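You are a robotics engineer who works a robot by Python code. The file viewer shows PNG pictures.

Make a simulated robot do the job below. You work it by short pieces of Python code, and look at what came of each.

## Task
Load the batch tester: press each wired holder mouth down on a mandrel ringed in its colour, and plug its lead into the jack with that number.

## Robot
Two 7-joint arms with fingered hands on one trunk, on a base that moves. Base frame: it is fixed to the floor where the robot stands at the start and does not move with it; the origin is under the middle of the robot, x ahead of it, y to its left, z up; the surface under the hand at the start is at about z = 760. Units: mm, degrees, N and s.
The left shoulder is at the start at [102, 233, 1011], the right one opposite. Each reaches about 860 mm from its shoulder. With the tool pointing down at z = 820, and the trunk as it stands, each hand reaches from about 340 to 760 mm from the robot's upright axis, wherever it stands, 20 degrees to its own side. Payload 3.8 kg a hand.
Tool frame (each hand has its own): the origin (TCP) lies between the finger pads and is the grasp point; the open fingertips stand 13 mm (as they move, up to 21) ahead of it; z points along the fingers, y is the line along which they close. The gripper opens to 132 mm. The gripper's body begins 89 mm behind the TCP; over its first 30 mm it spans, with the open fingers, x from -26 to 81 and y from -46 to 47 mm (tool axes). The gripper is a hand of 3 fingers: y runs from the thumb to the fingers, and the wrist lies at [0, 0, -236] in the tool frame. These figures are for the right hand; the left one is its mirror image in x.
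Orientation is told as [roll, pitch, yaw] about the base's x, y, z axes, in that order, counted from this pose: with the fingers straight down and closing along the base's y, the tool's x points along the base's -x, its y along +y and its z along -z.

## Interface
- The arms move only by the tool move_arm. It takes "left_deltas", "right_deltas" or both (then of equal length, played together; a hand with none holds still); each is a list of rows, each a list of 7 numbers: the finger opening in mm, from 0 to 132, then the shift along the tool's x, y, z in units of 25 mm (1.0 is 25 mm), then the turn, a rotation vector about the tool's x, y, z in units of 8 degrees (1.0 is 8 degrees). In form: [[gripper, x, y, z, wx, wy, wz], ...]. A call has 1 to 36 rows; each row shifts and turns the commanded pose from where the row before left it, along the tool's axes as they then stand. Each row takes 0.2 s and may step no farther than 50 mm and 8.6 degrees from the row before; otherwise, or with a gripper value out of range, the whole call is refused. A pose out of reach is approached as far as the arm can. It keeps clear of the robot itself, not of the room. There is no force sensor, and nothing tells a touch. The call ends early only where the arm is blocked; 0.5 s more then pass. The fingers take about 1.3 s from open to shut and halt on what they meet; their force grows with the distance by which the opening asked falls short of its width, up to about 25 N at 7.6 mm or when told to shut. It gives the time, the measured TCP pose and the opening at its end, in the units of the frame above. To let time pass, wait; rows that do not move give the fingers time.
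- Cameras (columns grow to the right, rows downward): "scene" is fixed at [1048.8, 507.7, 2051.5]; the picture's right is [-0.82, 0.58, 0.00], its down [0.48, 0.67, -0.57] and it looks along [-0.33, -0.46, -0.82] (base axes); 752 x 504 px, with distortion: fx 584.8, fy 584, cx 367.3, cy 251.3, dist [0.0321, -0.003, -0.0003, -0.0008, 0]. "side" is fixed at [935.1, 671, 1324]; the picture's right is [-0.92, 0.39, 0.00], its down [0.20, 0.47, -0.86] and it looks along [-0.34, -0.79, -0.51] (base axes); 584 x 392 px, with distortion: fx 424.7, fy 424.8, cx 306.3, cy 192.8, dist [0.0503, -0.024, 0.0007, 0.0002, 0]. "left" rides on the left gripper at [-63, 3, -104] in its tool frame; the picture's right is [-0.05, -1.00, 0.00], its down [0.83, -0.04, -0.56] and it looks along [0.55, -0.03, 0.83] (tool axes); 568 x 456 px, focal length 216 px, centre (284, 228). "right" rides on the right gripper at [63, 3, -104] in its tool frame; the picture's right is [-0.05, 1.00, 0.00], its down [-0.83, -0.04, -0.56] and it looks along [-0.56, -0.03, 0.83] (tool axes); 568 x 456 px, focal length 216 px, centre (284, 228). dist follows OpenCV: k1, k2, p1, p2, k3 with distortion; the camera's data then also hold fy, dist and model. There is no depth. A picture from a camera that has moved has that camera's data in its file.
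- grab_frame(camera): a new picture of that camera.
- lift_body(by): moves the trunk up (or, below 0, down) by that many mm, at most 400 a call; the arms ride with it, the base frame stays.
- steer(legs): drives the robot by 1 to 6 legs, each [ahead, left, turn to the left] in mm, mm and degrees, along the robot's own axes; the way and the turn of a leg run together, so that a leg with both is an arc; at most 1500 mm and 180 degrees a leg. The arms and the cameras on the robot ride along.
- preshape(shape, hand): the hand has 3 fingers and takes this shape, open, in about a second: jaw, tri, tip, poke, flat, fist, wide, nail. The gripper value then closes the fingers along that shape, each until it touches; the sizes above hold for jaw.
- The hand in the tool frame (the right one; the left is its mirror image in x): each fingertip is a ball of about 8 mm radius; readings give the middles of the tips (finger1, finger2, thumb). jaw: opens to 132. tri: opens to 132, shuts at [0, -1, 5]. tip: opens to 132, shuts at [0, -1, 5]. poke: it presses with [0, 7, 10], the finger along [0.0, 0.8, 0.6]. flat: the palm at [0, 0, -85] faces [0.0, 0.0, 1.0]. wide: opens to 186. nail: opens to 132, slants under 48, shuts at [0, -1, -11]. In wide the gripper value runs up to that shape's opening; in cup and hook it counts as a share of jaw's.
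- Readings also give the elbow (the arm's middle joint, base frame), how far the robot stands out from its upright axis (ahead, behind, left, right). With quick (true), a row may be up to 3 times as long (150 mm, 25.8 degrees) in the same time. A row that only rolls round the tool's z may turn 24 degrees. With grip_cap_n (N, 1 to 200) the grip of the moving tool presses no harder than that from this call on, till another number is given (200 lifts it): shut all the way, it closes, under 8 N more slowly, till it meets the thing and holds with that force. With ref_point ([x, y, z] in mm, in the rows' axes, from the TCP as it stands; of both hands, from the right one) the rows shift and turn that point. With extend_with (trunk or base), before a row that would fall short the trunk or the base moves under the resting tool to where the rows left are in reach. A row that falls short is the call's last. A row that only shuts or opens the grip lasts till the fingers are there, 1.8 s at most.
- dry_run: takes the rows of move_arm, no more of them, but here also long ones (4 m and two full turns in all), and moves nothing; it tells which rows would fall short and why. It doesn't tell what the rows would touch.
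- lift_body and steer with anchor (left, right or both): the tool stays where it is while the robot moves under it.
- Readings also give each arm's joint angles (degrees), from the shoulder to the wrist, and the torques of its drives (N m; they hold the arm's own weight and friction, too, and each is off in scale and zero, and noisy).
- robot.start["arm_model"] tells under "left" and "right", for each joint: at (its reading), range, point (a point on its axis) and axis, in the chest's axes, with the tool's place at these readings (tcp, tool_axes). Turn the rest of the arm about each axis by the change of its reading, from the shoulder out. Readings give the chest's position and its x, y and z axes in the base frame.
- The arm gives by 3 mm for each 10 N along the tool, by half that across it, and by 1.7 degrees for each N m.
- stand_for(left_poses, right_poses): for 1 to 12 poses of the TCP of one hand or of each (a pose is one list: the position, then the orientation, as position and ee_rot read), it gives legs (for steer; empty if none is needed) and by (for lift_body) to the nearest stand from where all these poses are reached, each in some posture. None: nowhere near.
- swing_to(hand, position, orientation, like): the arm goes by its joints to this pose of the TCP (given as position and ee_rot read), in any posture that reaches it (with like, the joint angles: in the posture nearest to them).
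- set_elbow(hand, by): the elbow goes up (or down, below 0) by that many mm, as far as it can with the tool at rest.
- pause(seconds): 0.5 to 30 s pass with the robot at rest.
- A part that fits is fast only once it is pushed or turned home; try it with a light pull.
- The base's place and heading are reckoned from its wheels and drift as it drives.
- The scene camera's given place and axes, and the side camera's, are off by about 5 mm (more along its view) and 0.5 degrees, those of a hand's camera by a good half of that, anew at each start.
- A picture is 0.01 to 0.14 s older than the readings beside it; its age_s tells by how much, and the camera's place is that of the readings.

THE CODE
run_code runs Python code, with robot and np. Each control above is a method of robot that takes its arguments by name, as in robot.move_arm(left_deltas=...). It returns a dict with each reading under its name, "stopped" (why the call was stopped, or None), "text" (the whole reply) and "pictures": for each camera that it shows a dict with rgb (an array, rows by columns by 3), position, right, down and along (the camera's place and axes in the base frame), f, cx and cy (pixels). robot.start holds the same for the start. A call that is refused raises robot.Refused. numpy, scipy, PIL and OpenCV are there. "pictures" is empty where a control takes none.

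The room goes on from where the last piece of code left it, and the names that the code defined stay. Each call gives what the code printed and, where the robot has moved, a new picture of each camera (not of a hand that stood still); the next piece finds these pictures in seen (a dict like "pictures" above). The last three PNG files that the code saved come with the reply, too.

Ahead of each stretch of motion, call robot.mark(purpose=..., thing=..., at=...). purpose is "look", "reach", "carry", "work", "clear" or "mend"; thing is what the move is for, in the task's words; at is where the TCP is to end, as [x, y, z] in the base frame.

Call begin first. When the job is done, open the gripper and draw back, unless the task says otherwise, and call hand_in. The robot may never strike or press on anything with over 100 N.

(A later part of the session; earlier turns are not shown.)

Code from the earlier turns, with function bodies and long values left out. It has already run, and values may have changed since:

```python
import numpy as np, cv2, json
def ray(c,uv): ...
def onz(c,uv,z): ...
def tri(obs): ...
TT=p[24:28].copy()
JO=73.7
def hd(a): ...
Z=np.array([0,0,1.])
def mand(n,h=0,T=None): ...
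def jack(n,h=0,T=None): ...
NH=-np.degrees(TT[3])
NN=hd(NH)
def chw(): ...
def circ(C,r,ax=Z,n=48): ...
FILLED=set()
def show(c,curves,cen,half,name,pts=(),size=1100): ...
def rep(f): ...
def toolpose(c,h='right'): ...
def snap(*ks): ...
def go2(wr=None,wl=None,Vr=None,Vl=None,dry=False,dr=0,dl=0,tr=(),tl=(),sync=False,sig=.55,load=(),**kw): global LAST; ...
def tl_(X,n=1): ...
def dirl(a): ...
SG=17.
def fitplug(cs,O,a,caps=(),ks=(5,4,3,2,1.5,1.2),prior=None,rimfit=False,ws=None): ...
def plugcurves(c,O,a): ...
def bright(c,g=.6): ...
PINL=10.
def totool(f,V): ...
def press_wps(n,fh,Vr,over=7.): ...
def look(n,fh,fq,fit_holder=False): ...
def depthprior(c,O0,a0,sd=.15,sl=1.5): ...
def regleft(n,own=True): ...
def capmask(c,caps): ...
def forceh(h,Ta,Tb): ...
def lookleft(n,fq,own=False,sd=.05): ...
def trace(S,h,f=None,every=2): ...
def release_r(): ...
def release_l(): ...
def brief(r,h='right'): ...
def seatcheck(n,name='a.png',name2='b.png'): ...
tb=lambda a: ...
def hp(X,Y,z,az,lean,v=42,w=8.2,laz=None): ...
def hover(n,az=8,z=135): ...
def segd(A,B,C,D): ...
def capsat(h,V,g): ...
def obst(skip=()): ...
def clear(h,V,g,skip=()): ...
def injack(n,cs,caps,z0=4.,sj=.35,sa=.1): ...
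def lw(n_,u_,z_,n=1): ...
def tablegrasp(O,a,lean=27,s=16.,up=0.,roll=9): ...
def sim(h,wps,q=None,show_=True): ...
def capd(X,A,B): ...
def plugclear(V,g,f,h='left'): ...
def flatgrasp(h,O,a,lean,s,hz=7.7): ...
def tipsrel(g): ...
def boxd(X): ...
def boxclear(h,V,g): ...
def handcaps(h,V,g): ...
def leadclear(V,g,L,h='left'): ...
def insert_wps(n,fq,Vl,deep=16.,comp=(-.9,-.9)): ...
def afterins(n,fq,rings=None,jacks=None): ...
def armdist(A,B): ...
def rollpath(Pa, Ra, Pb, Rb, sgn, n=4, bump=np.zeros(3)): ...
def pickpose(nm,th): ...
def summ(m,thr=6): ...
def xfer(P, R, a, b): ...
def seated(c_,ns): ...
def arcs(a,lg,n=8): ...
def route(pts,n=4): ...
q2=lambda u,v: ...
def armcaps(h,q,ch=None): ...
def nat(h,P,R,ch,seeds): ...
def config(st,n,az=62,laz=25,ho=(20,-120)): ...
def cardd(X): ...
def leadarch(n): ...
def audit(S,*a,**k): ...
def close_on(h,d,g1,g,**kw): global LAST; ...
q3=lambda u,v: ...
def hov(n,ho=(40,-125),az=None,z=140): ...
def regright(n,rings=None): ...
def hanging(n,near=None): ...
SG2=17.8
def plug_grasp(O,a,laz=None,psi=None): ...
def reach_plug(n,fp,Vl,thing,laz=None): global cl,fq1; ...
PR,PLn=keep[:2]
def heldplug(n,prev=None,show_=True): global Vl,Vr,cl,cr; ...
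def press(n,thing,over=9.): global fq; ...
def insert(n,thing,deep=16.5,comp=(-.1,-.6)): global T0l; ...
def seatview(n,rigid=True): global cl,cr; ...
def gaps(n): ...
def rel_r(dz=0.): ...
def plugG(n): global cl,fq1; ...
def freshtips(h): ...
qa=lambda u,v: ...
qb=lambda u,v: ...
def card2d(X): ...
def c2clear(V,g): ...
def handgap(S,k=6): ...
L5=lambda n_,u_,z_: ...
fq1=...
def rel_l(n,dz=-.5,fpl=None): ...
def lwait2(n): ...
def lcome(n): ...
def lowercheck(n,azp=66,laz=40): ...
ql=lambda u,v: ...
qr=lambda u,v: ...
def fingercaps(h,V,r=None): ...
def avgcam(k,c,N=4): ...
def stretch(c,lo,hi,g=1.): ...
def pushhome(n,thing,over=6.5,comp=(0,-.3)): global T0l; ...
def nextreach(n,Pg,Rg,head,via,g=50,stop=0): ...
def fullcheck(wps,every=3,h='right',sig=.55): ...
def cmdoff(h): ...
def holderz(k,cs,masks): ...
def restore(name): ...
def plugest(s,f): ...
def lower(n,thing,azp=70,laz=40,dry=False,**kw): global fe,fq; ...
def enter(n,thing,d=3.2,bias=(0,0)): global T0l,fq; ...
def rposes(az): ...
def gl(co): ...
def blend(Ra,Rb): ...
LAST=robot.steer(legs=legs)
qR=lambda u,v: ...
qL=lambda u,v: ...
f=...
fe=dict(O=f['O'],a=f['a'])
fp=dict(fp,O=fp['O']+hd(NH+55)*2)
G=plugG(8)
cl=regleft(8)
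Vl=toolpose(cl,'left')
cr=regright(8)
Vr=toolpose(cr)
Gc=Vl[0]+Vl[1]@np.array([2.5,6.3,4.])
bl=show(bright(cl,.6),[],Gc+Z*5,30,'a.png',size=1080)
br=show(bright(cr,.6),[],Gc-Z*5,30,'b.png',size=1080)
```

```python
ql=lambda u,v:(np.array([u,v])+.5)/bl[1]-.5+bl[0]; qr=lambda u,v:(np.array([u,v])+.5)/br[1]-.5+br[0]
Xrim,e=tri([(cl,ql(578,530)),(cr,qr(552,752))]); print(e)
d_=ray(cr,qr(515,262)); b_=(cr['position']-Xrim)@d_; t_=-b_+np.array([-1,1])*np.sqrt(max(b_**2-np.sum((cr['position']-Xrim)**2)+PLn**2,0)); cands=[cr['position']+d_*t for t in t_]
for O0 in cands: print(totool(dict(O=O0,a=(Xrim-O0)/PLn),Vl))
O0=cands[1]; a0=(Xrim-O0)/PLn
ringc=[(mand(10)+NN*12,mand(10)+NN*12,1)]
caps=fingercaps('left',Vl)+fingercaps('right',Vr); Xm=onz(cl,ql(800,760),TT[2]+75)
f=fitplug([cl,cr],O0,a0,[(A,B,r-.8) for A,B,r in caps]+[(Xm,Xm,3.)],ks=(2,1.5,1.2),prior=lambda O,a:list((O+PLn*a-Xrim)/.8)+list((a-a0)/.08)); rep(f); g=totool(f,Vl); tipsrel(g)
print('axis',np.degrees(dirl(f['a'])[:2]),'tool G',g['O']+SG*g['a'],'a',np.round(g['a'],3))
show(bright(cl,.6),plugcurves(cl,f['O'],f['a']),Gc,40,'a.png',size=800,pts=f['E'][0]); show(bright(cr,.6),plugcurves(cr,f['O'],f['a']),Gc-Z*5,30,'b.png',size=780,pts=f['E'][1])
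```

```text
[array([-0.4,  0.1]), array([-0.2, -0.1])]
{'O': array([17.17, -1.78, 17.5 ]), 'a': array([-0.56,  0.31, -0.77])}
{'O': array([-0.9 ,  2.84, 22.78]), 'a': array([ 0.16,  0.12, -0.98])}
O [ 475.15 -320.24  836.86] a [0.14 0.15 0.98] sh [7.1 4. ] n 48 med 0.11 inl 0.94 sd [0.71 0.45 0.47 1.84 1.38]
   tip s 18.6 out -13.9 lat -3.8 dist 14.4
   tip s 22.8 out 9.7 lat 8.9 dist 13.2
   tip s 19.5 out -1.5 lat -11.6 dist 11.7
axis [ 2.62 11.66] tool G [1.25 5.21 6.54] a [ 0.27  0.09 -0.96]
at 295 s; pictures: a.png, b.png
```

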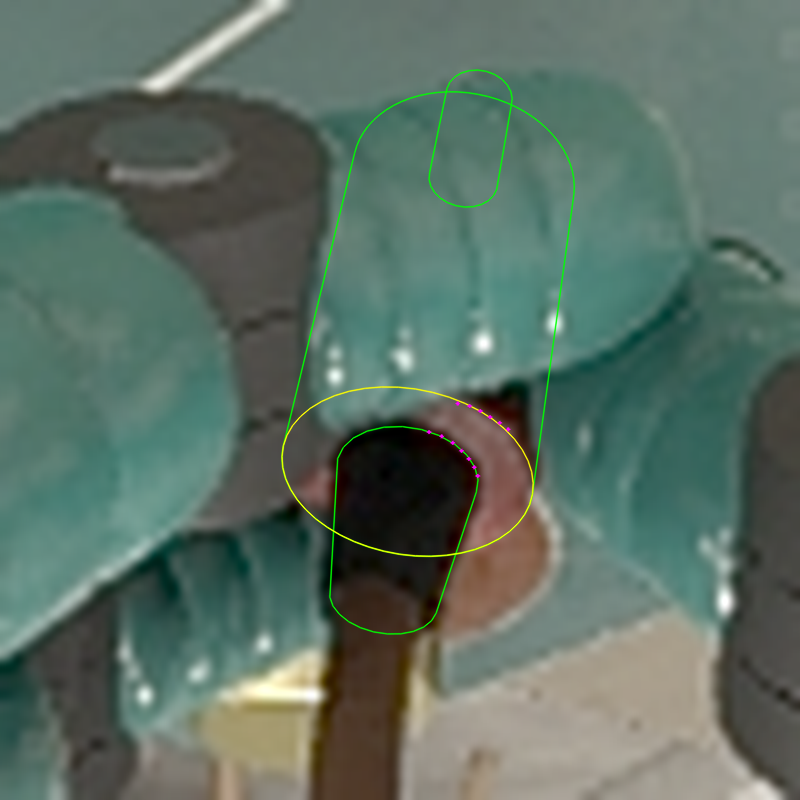

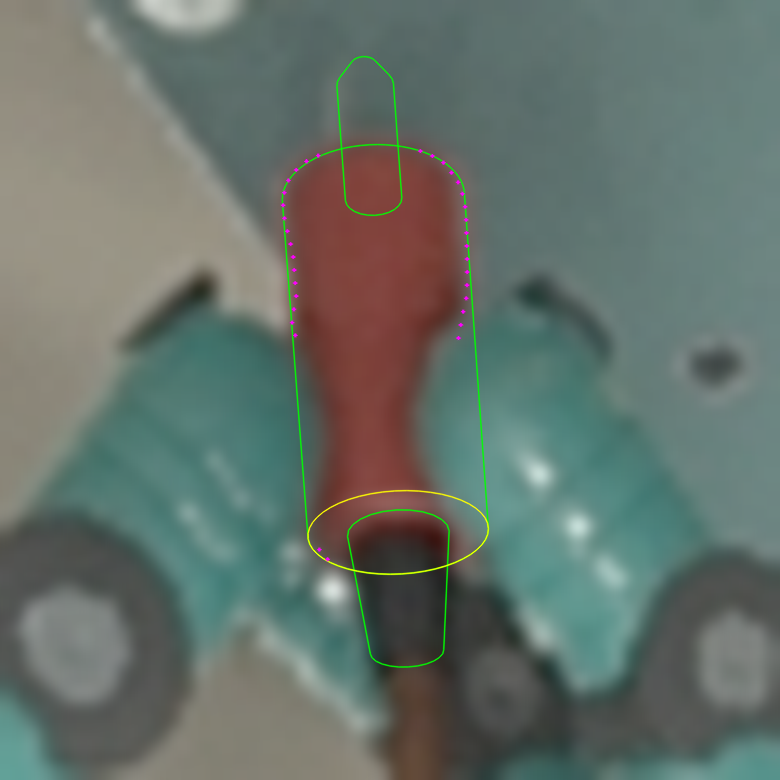

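```python
a_=np.array([.24,.10,-.965]); a_/=np.linalg.norm(a_); fq=dict(a=a_,O=g['O']+g['a']*22-a_*22)
def heldplug(n,prev=None,show_=True):
    global cl,cr,Vl,Vr
    snap(); cl=regleft(n); Vl=toolpose(cl,'left'); cr=regright(n); Vr=toolpose(cr); Mo,Ma=Vr[0]+Vr[1]@fe['O'],Vr[1]@fe['a']
    caps=fingercaps('left',Vl)+fingercaps('right',Vr)+[(Mo+Ma*12,Mo+Ma*45,19.5)]
    if prev is None: a0=np.array([.26,.14,-.95]); a0/=np.linalg.norm(a0); prev=dict(a=a0,O=np.array([0.,3.3,4.8])-SG*a0); sp=2.; kk=(5,4,3,2,1.5,1.2)
    else: sp=1.2; kk=(3,2,1.5,1.2)
    O0,a0=Vl[0]+Vl[1]@prev['O'],Vl[1]@prev['a']
    f=fitplug([cl,cr],O0,a0,caps,ks=kk,prior=lambda O,a:list((O+SG*a-O0-SG*a0)/sp)+list((a-a0)/.1)); rep(f); g=totool(f,Vl); tipsrel(g)
    print('tip-jack',tl_(f['O']-PINL*f['a'],n)-np.array([JO,0,0]),'axis',np.degrees(dirl(f['a'])[:2]),'tool G',g['O']+SG*g['a'],'a',np.round(g['a'],3),'| mouth',tl_(Mo,n),np.degrees(dirl(Ma)[:2]))
    if show_:
        for i,(c_,nm) in enumerate(((cl,'a.png'),(cr,'b.png'))): show(bright(c_),plugcurves(c_,f['O'],f['a'])+[(circ(jack(n),3),(0,255,255))],f['O']+Z*5,45,nm,pts=f['E'][i],size=720)
    return g
lower(8,'x',azp=62,laz=42,dry=True)
```

```text
([(np.float64(18.5), 'H7', 4), (np.float64(24.7), 'M9', 9)], 'panel', np.float64(14.7)) ([(np.float64(11.3), 'S7', 5), (np.float64(12.1), 'P7', 5)], 'panel', np.float64(7.7))
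hand gaps 22.1 25.4 22.2
10 rows ['every row is in reach']
0 arms 71  | r [ 498 -204  946] q[131  70 -77 113 -57  46  71] card 384 lead 155 e 0 | l [ 559 -159  858] q[124  70 -83  97 -55  75  24] card 234 lead 44 e 0
4 arms 32  | r [ 488 -123  892] q[137  61 -88 124 -84  32 105] card 367 lead 73 e 0 | l [ 562 -123  857] q[127  71 -86 100 -59  82  26] card 240 lead 21 e 0
8 arms 19  | r [487 -85 844] q[ 134   53  -90  126 -108   31  128] card 350 lead 35 e 0 | l [ 564 -106  848] q[128  72 -87 102 -61  84  27] card 238 lead 8 e 0
9 arms 18  | r [488 -84 840] q[ 133   53  -90  126 -109   32  128] card 348 lead 34 e 0 | l [ 564 -106  847] q[127  72 -87 102 -61  84  27] card 238 lead 7 e 0
{'right card': 349, 'right leads': 34, 'right -err': 0, 'left card': 234, 'left leads': 8, 'left -err': 0, 'arms': 19}
at 295 s; pictures: scene, side
```

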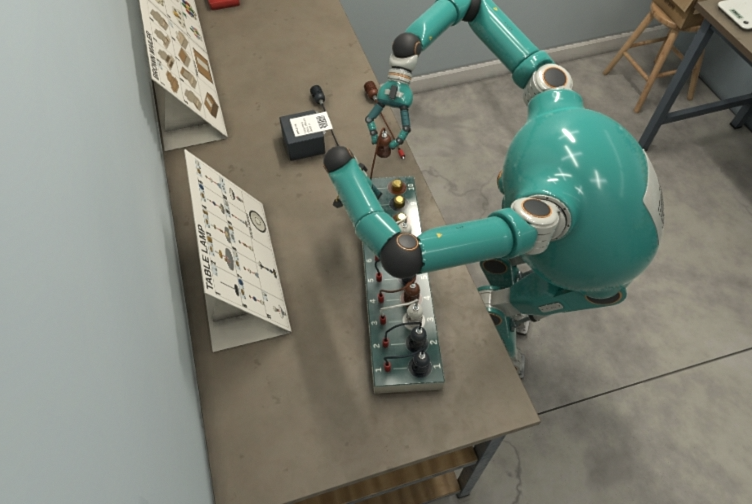

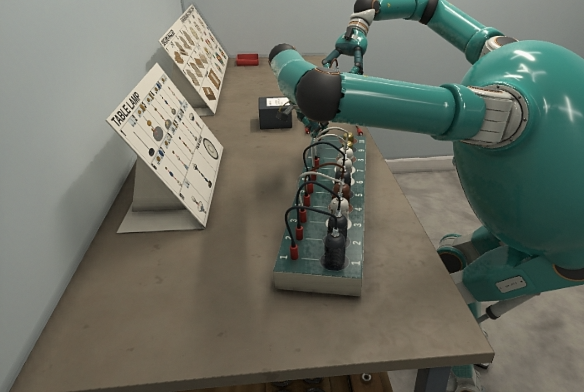

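```python
lower(8,'brown wired holder to mandrel 8, its plug to jack 8',azp=64,laz=42,grip_cap_n=200)
```

```text
([(np.float64(19.6), 'H7', 4), (np.float64(25.7), 'M9', 9)], 'panel', np.float64(14.7)) ([(np.float64(11.3), 'S7', 5), (np.float64(12.1), 'P7', 5)], 'panel', np.float64(7.7))
hand gaps 21.3 24.7 21.5
10 rows ['every row is in reach']
0 arms 71  | r [ 498 -204  946] q[131  70 -77 112 -57  46  71] card 384 lead 155 e 0 | l [ 559 -159  858] q[124  70 -83  97 -55  75  24] card 234 lead 44 e 0
4 arms 31  | r [ 488 -123  892] q[136  61 -87 123 -81  32 101] card 367 lead 74 e 0 | l [ 562 -123  857] q[127  71 -86 100 -59  82  26] card 240 lead 21 e 0
8 arms 18  | r [487 -85 844] q[ 134   53  -91  125 -104   30  122] card 349 lead 36 e 0 | l [ 564 -106  848] q[128  72 -87 102 -61  84  27] card 238 lead 8 e 0
9 arms 17  | r [488 -84 840] q[ 133   53  -90  125 -105   30  122] card 348 lead 35 e 0 | l [ 564 -106  847] q[127  72 -87 102 -61  84  27] card 238 lead 7 e 0
{'right card': 348, 'right leads': 35, 'right -err': 0, 'left card': 234, 'left leads': 8, 'left -err': 0, 'arms': 18}
t 297.5 P [ 433.4 -230.4  876.6] grip 30.7 q [ 137   54  -93  125 -102   28  121] stopped None
   elbow(tf) [ 229. -477. 1112.]
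   right rows 10 off [-2.1 -0.2  1. ] [0.15 0.26 0.37]
t 297.5 P [ 506.3 -269.3  847.7] grip 4.5 q [128  73 -86 102 -60  85  26] stopped None
   elbow(tf) [ 589.  197. 1085.]
   left rows 10 off [0.6 1.8 0.4] [ 0.    0.49 -0.24]
[[12.2, 22.8, 4.4], [-11.2, 23.0, 6.1], [0.7, -22.6, 4.4]] [[-11.2, 0.2, 1.9], [12.2, 13.2, 6.1], [0.1, -6.7, 2.3]]
O [22.57 -0.05 27.89] a [-0.73 -0.   -0.69] sh [] n 254 med 0.39 inl 0.72 sd [0.2  0.06 0.26 0.35 0.52]
theta 43.4 G [-0.68 -0.08  5.91]
reg: shift [ 1.06  0.19 -0.36] rot [ 0.01 -0.21  0.2 ] n 48 [8, 8, 8, 8] med 0.07 jack res [-0.02 -0.04 -0.02 -0.04 -0.02 -0.04 -0.02 -0.04]
reg: shift [-0.8   0.28  0.22] rot [-0.04 -0.25  0.11] n 48 [8, 9] med 0.12 jack res [ 0.07 -0.36  0.05 -0.82]
O [ 500.91 -263.86  826.22] a [-0.02  0.02  1.  ] sh [7.1 4. ] n 68 med 0.18 inl 0.9 sd [0.36 0.1  0.08 0.61 0.69]
   tip s 17.7 out -13.4 lat -5.4 dist 14.4
   tip s 21.5 out 10.3 lat 7.2 dist 12.6
   tip s 19.5 out -2.4 lat -12.6 dist 12.8
tip-jack [0.07 0.84 6.4 ] axis [-1.54  0.34] tool G [1.3  5.51 6.79] a [ 0.27  0.12 -0.96] | mouth [ 0.01  0.73 30.99] [-0.56 -1.81]
at 297 s; pictures: scene, right, left, side, c.png, a.png, b.png
```

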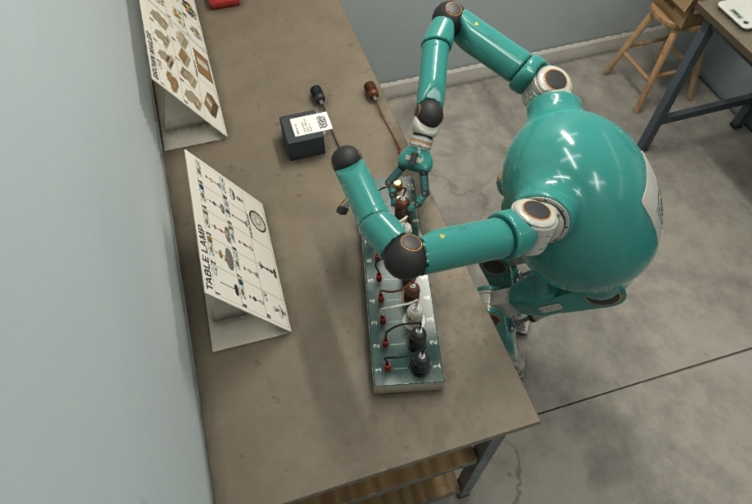

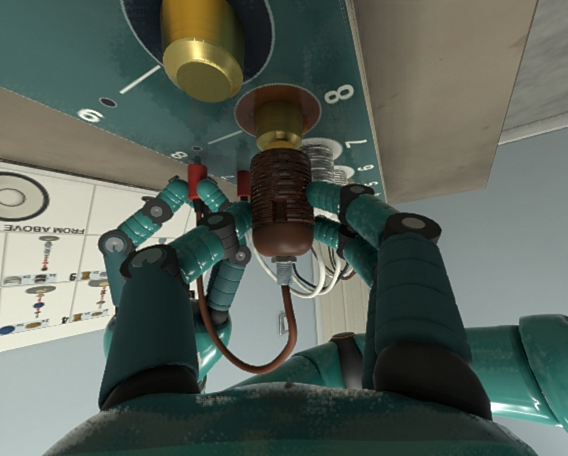

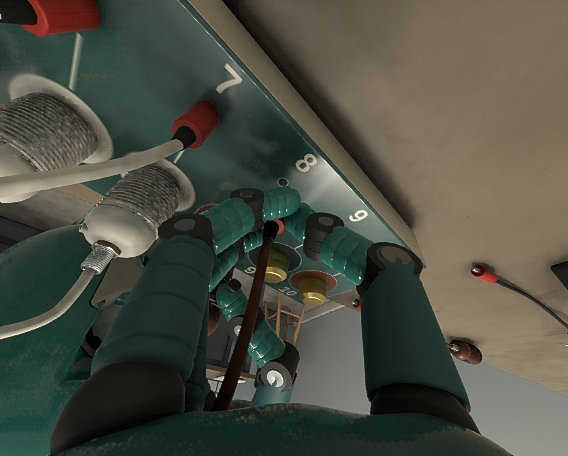

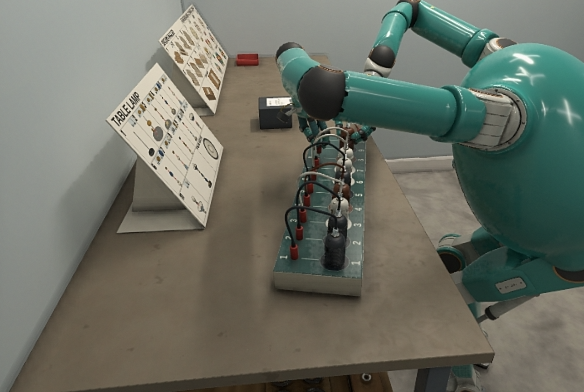

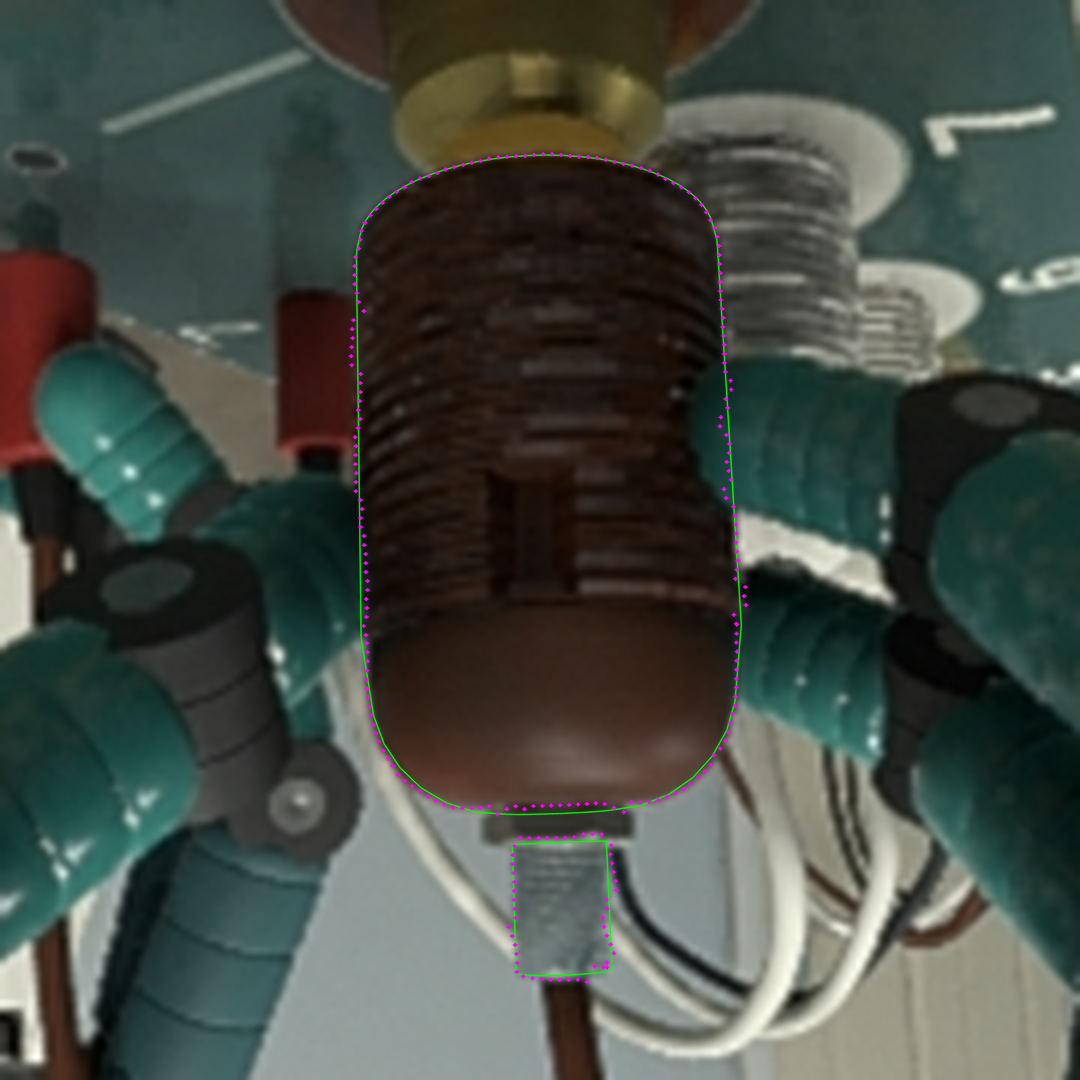

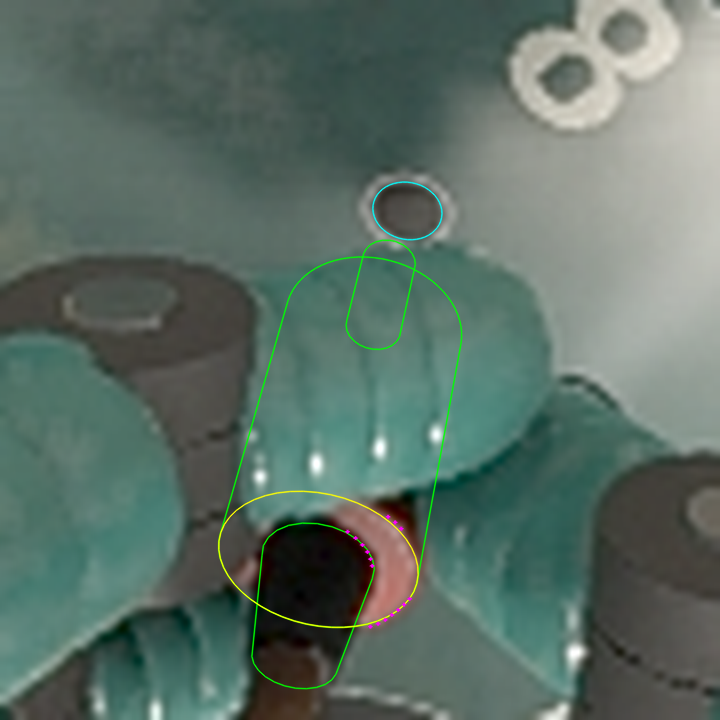

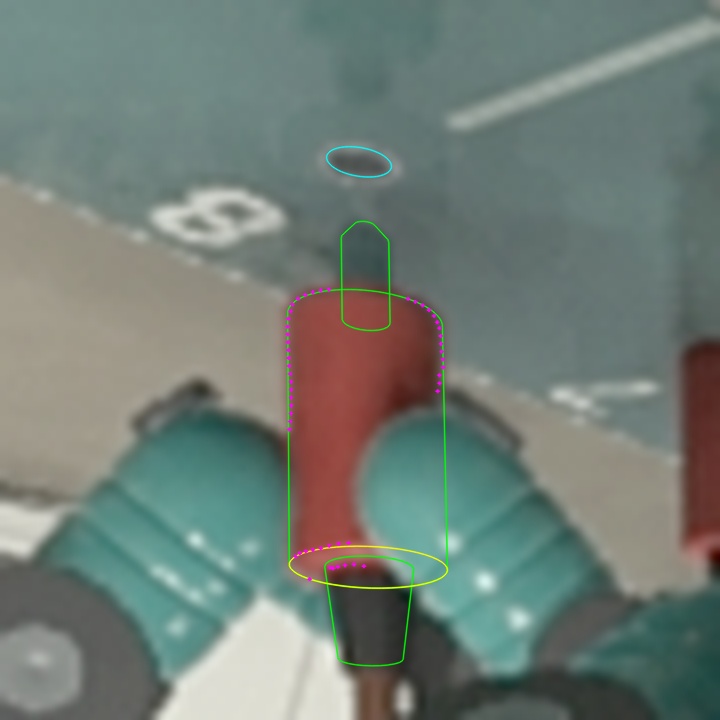

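```python
cr_hi,cl_hi,Vl_hi=cr,cl,Vl
wr=press_wps(8,fe,Vr,over=9.); S=go2(wr,None,Vr,None,dry=True); audit(S,every=0)
if S['ok']: press(8,'brown wired holder onto mandrel 8')
```

```text
9 rows ['every row is in reach']
{'right card': 339, 'right leads': 37, 'right -err': 0, 'arms': 18}
t 299.4 P [ 434.7 -229.3  844.4] grip 31.3 q [ 132   51  -94  124 -109   29  124] stopped None
   elbow(tf) [ 239. -476. 1092.]
   right rows 9 off [0.8 0.9 7.6] [ 0.21 -0.54  0.15]
t 299.4 P [ 504.4 -271.   845.6] grip 4.5 q [127  72 -86 100 -60  86  26] stopped None
   elbow(tf) [ 590.  194. 1087.]
   left rows 9 off [-2.  -0.4  0.5] [ 0.04 -0.39 -0.13]
force [ -2.11   0.32 -13.46] [[12.2, 22.8, 4.4], [-11.2, 23.0, 6.1], [0.7, -22.6, 4.4]] [[-11.2, 0.2, 1.9], [12.2, 13.2, 6.1], [0.1, -6.7, 2.3]]
reg: shift [ 0.3   0.35 -0.38] rot [-0.13 -0.07  0.07] n 49 [] med 0.055 jack res []
reg: shift [-1.95  0.29 -0.73] rot [ 0.06 -0.23  0.13] n 54 [9] med 0.135 jack res [ 0.44 -0.94]
O [ 500.02 -264.51  824.34] a [ 0.01 -0.01  1.  ] sh [7.1 4. ] n 54 med 0.15 inl 0.87 sd [0.85 0.16 0.11 1.45 1.53]
   tip s 17.9 out -13.4 lat -5.6 dist 14.5
   tip s 21.1 out 10.3 lat 7.1 dist 12.6
   tip s 19.6 out -2.3 lat -12.7 dist 12.9
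tip-jack [-0.81 -0.06  4.51] axis [ 0.99 -0.26] tool G [1.39 5.65 6.69] a [ 0.25  0.11 -0.96] | mouth [-0.    0.34 -0.5 ] [-0.49 -0.47]
holder mouth above panel [-0.52 -0.26  0.38] [-0.06  0.75] 189 0.4
at 299 s; pictures: scene, right, side, a.png, b.png, c.png
```

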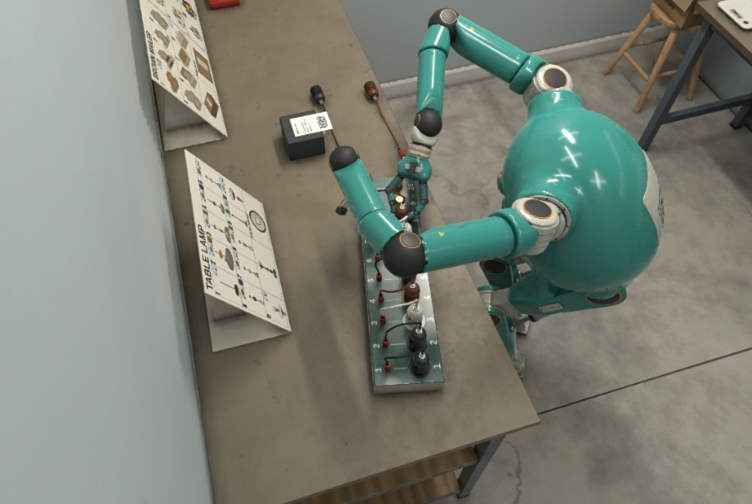

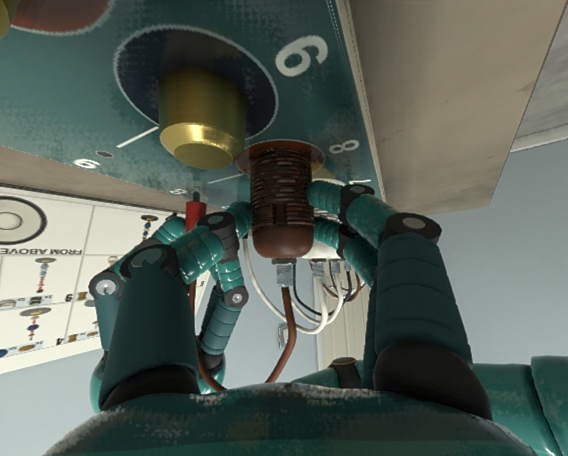

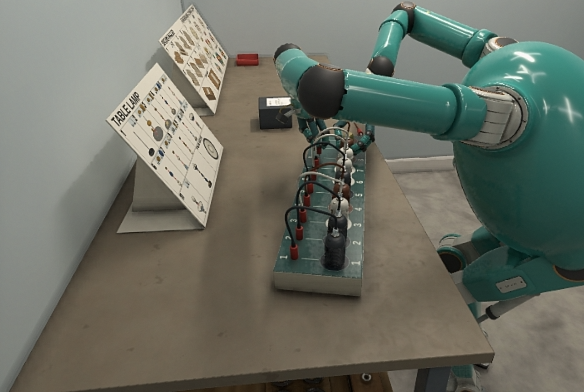

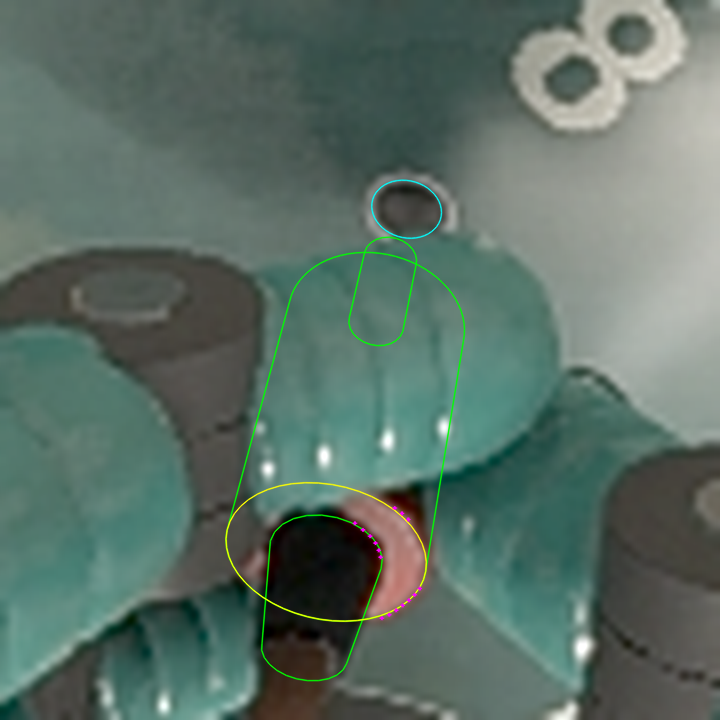

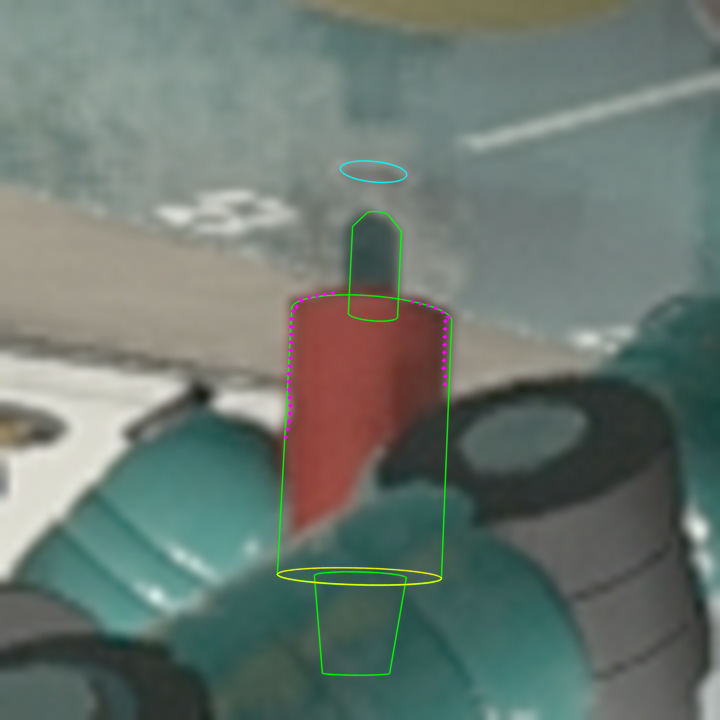

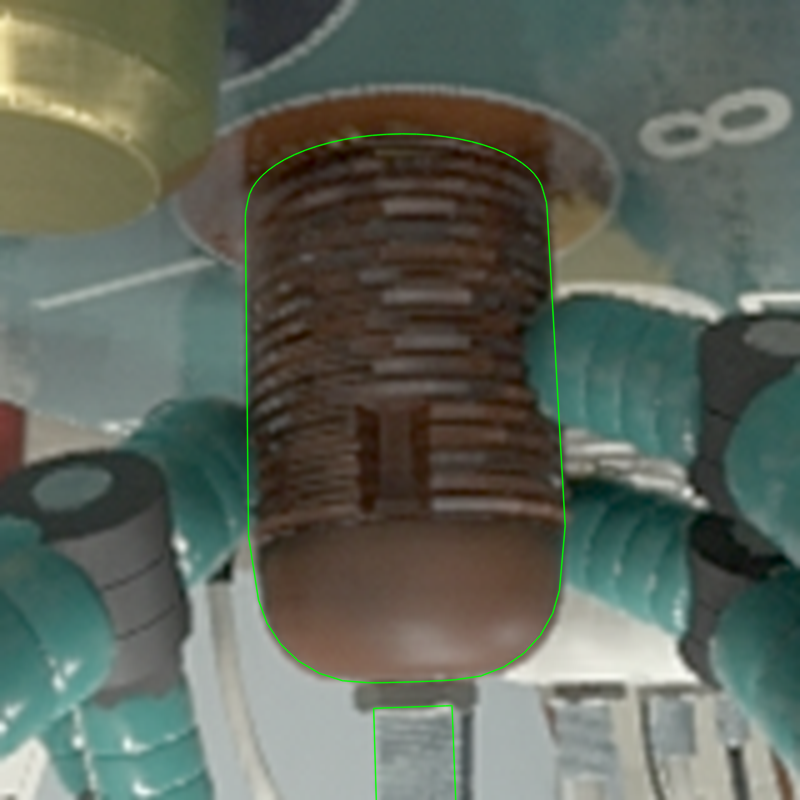

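```python
FILLED.add(8)
O0,a0=Vl[0]+Vl[1]@fq['O'],Vl[1]@fq['a']; cl2=avgcam('left',cl); cr2=avgcam('right',cr)
mir=lambda X:X*np.array([1,1,-1])+Z*2*TT[2]
pc=plugcurves(cr2,O0,a0); pm=plugcurves(cr2,mir(O0),a0*np.array([1,1,-1]))
print(show(stretch(cl2,10,130,.9),[(circ(jack(8),3),(0,255,255))]+plugcurves(cl2,O0,a0)[1:2],jack(8,4),14,'a.png',size=840))
print(show(stretch(cr2,40,130),[(circ(jack(8),3),(0,255,255))]+pc[:2]+pm[:2],jack(8,0),(14,24),'b.png',size=1100))
O1,a1=Vl_hi[0]+Vl_hi[1]@fq['O'],Vl_hi[1]@fq['a']
print(show(stretch(cr_hi,40,130),[(circ(jack(8),3),(0,255,255))]+plugcurves(cr_hi,O1,a1)[:2]+plugcurves(cr_hi,mir(O1),a1*np.array([1,1,-1]))[:2],jack(8,0),(14,24),'c.png',size=1100))
```

```text
((266, 172), 30)
((182, 161), 22)
((182, 123), 22)
at 299 s; pictures: a.png, b.png, c.png
```

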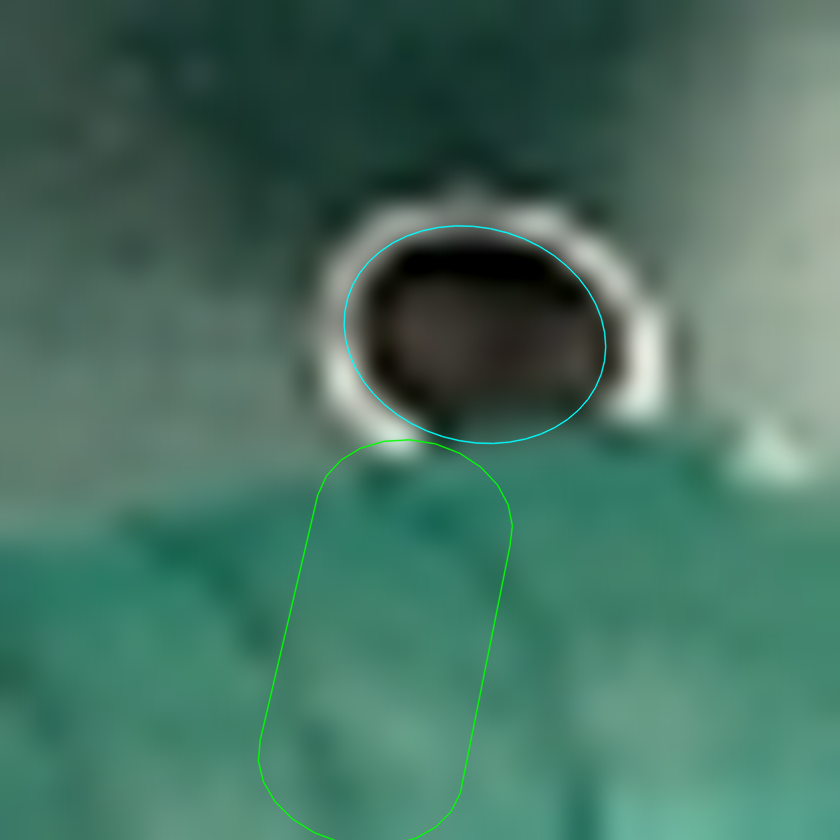

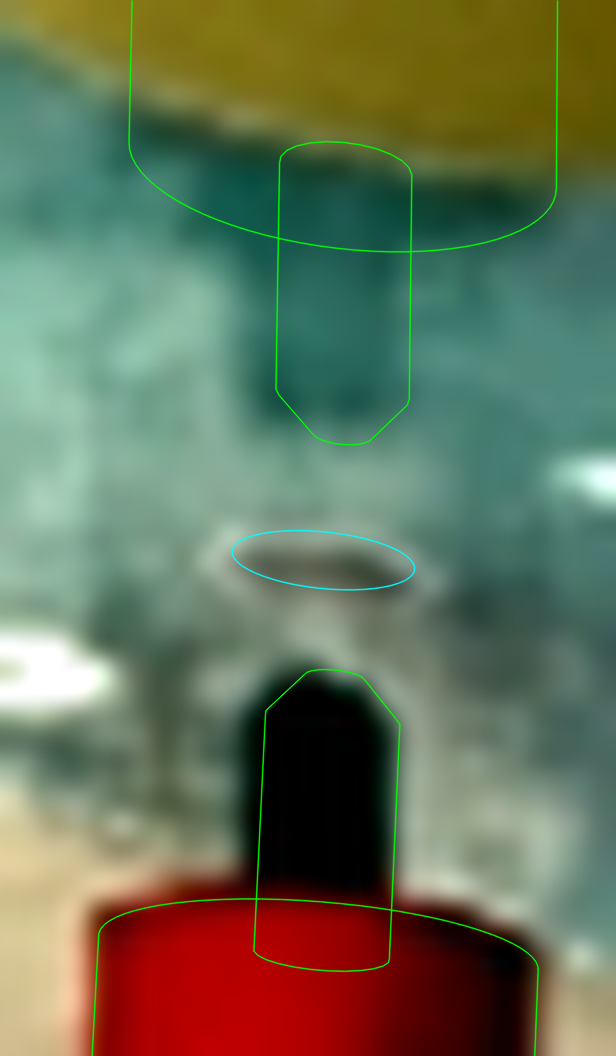

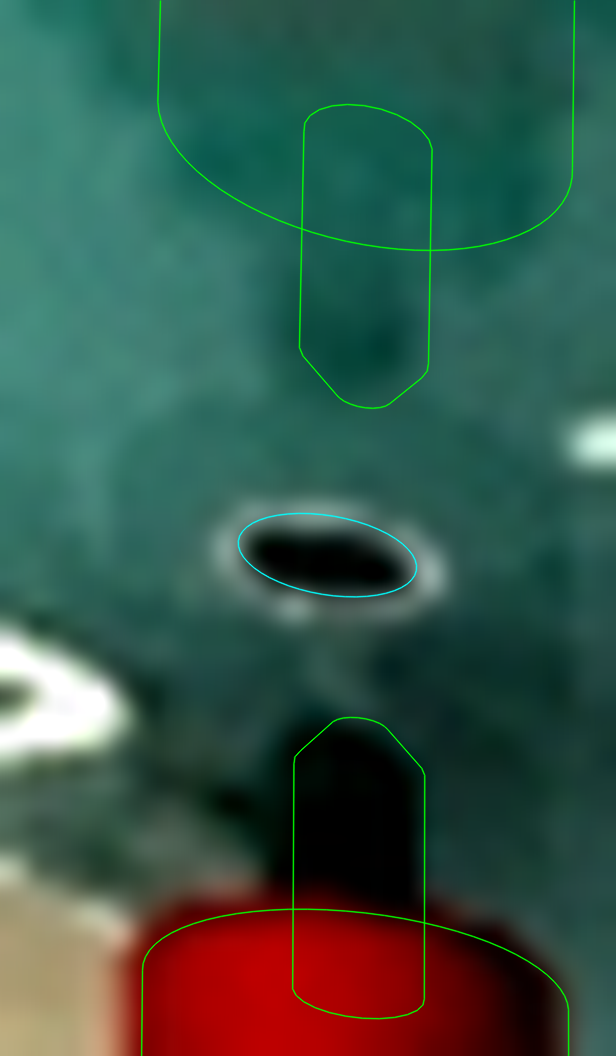

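```python
import inspect
t=enter(8,'plug into jack 8',bias=(-0.1,0.6)); print(t)
```

```text
t 300.9 P [ 505.9 -271.   839.9] grip 4.0 q [126  72 -86 102 -62  84  26] stopped None
   elbow(tf) [ 589.  198. 1087.]
   left rows 5 off [ 1.  -0.7  1.9] [ 0.03 -0.15  0.13]
force [-1.6   0.15 -3.56] [[-11.2, 0.2, 1.9], [12.2, 13.2, 6.1], [0.1, -6.7, 2.3]]
reg: shift [ 0.16  0.18 -0.67] rot [-0.18 -0.06  0.19] n 49 [] med 0.06 jack res []
reg: shift [-1.99  0.26 -0.76] rot [ 0.04 -0.22  0.13] n 53 [8, 9] med 0.16 jack res [-0.02 -0.96  0.54 -0.79]
O [ 501.67 -264.04  817.95] a [-0.03  0.01  1.  ] sh [7.1 4. ] n 57 med 0.3 inl 0.96 sd [0.82 0.19 0.13 1.61 1.49]
   tip s 17.6 out -13.3 lat -5.6 dist 14.5
   tip s 21.6 out 10.3 lat 7.0 dist 12.4
   tip s 19.4 out -2.4 lat -12.8 dist 13.0
tip-jack [ 0.89  1.23 -1.87] axis [-1.93 -0.61] tool G [1.27 5.69 6.82] a [ 0.28  0.12 -0.95] | mouth [-0.02  0.34 -0.56] [-0.49 -0.46]
[ 0.89  1.23 -1.87]
at 301 s; pictures: scene, left, side, a.png, b.png
```

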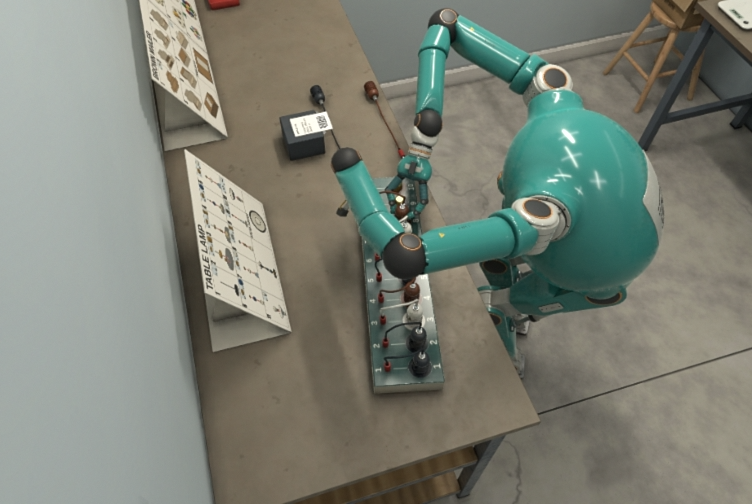

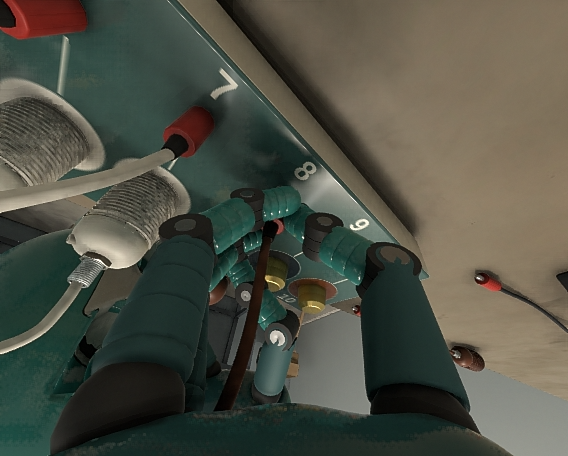

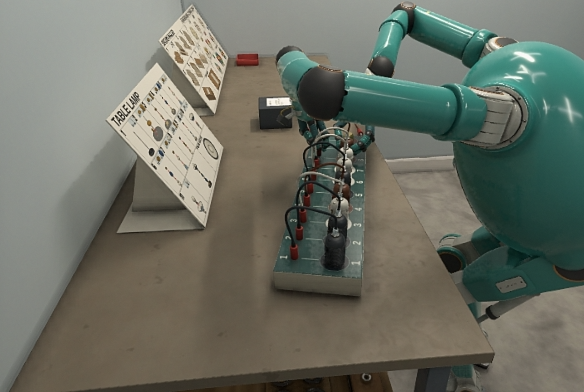

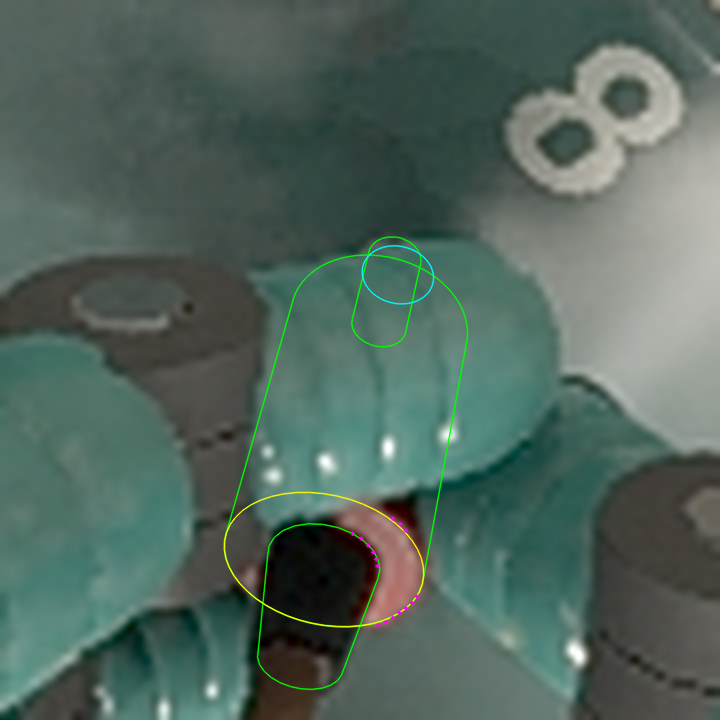

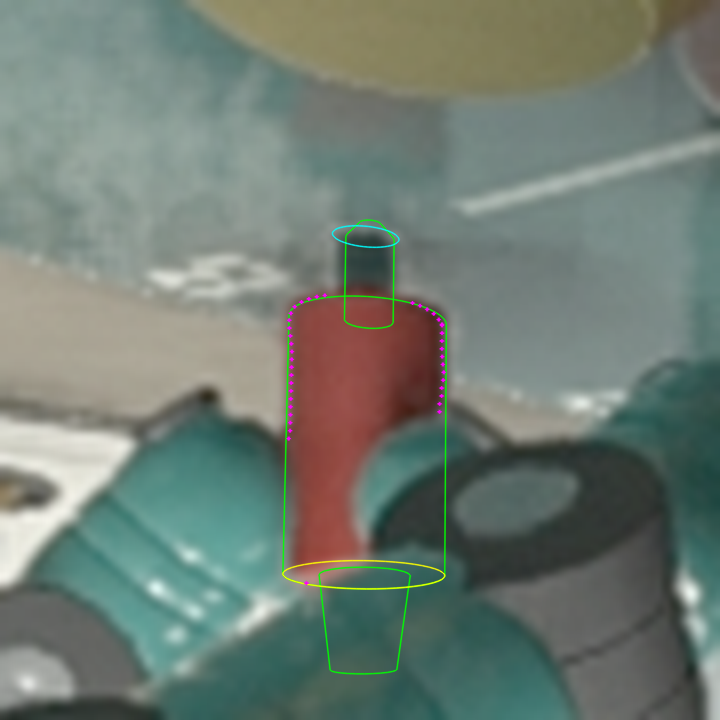

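```python
show(bright(cr,.6),[],jack(8,4),30,'a.png',size=720)
```

```text
at 301 s; pictures: a.png
```

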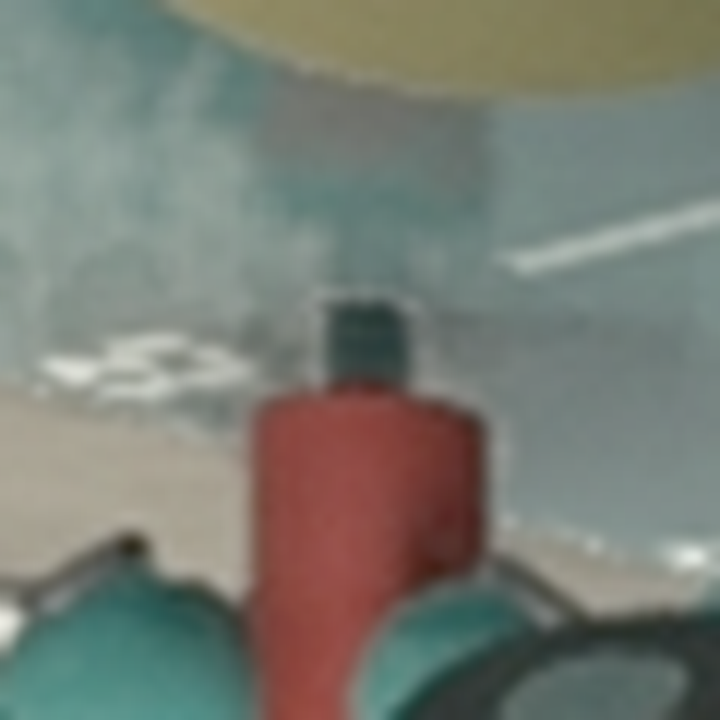

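```python
f=pushhome(8,'plug into jack 8',comp=(0.35,0.3))
```

```text
t 302.4 P [ 504.9 -272.4  828.3] grip 3.3 q [125  71 -86 100 -60  84  24] stopped None
   elbow(tf) [ 594.  193. 1079.]
   left rows 6 off [-1.4 -0.6  3.2] [-0.03  0.08 -0.03]
force [  1.94   3.03 -12.36] [[-12.2, -3.0, 0.3], [12.2, 13.2, 6.1], [0.0, -4.7, 1.3]]
reg: shift [ 1.02  0.25 -0.63] rot [-0.13 -0.17  0.06] n 52 [] med 0.055 jack res []
rigid tip [  0.28  -1.62 -11.81] [0.03 0.21]
reg: shift [-1.92  0.31 -0.84] rot [ 0.06 -0.22  0.14] n 53 [9] med 0.165 jack res [ 0.56 -0.89]
O [ 500.66 -264.51  810.53] a [0.01 0.   1.  ] sh [7.1 4. ] n 55 med 0.12 inl 1.0 sd [0.29 0.1  0.09 0.66 0.62]
  front [-0.08  0.21  0.71] rim [ 0.03  0.31 25.91] axis [0.26 0.21]
at 302 s; pictures: scene, left, side, a.png, b.png
```

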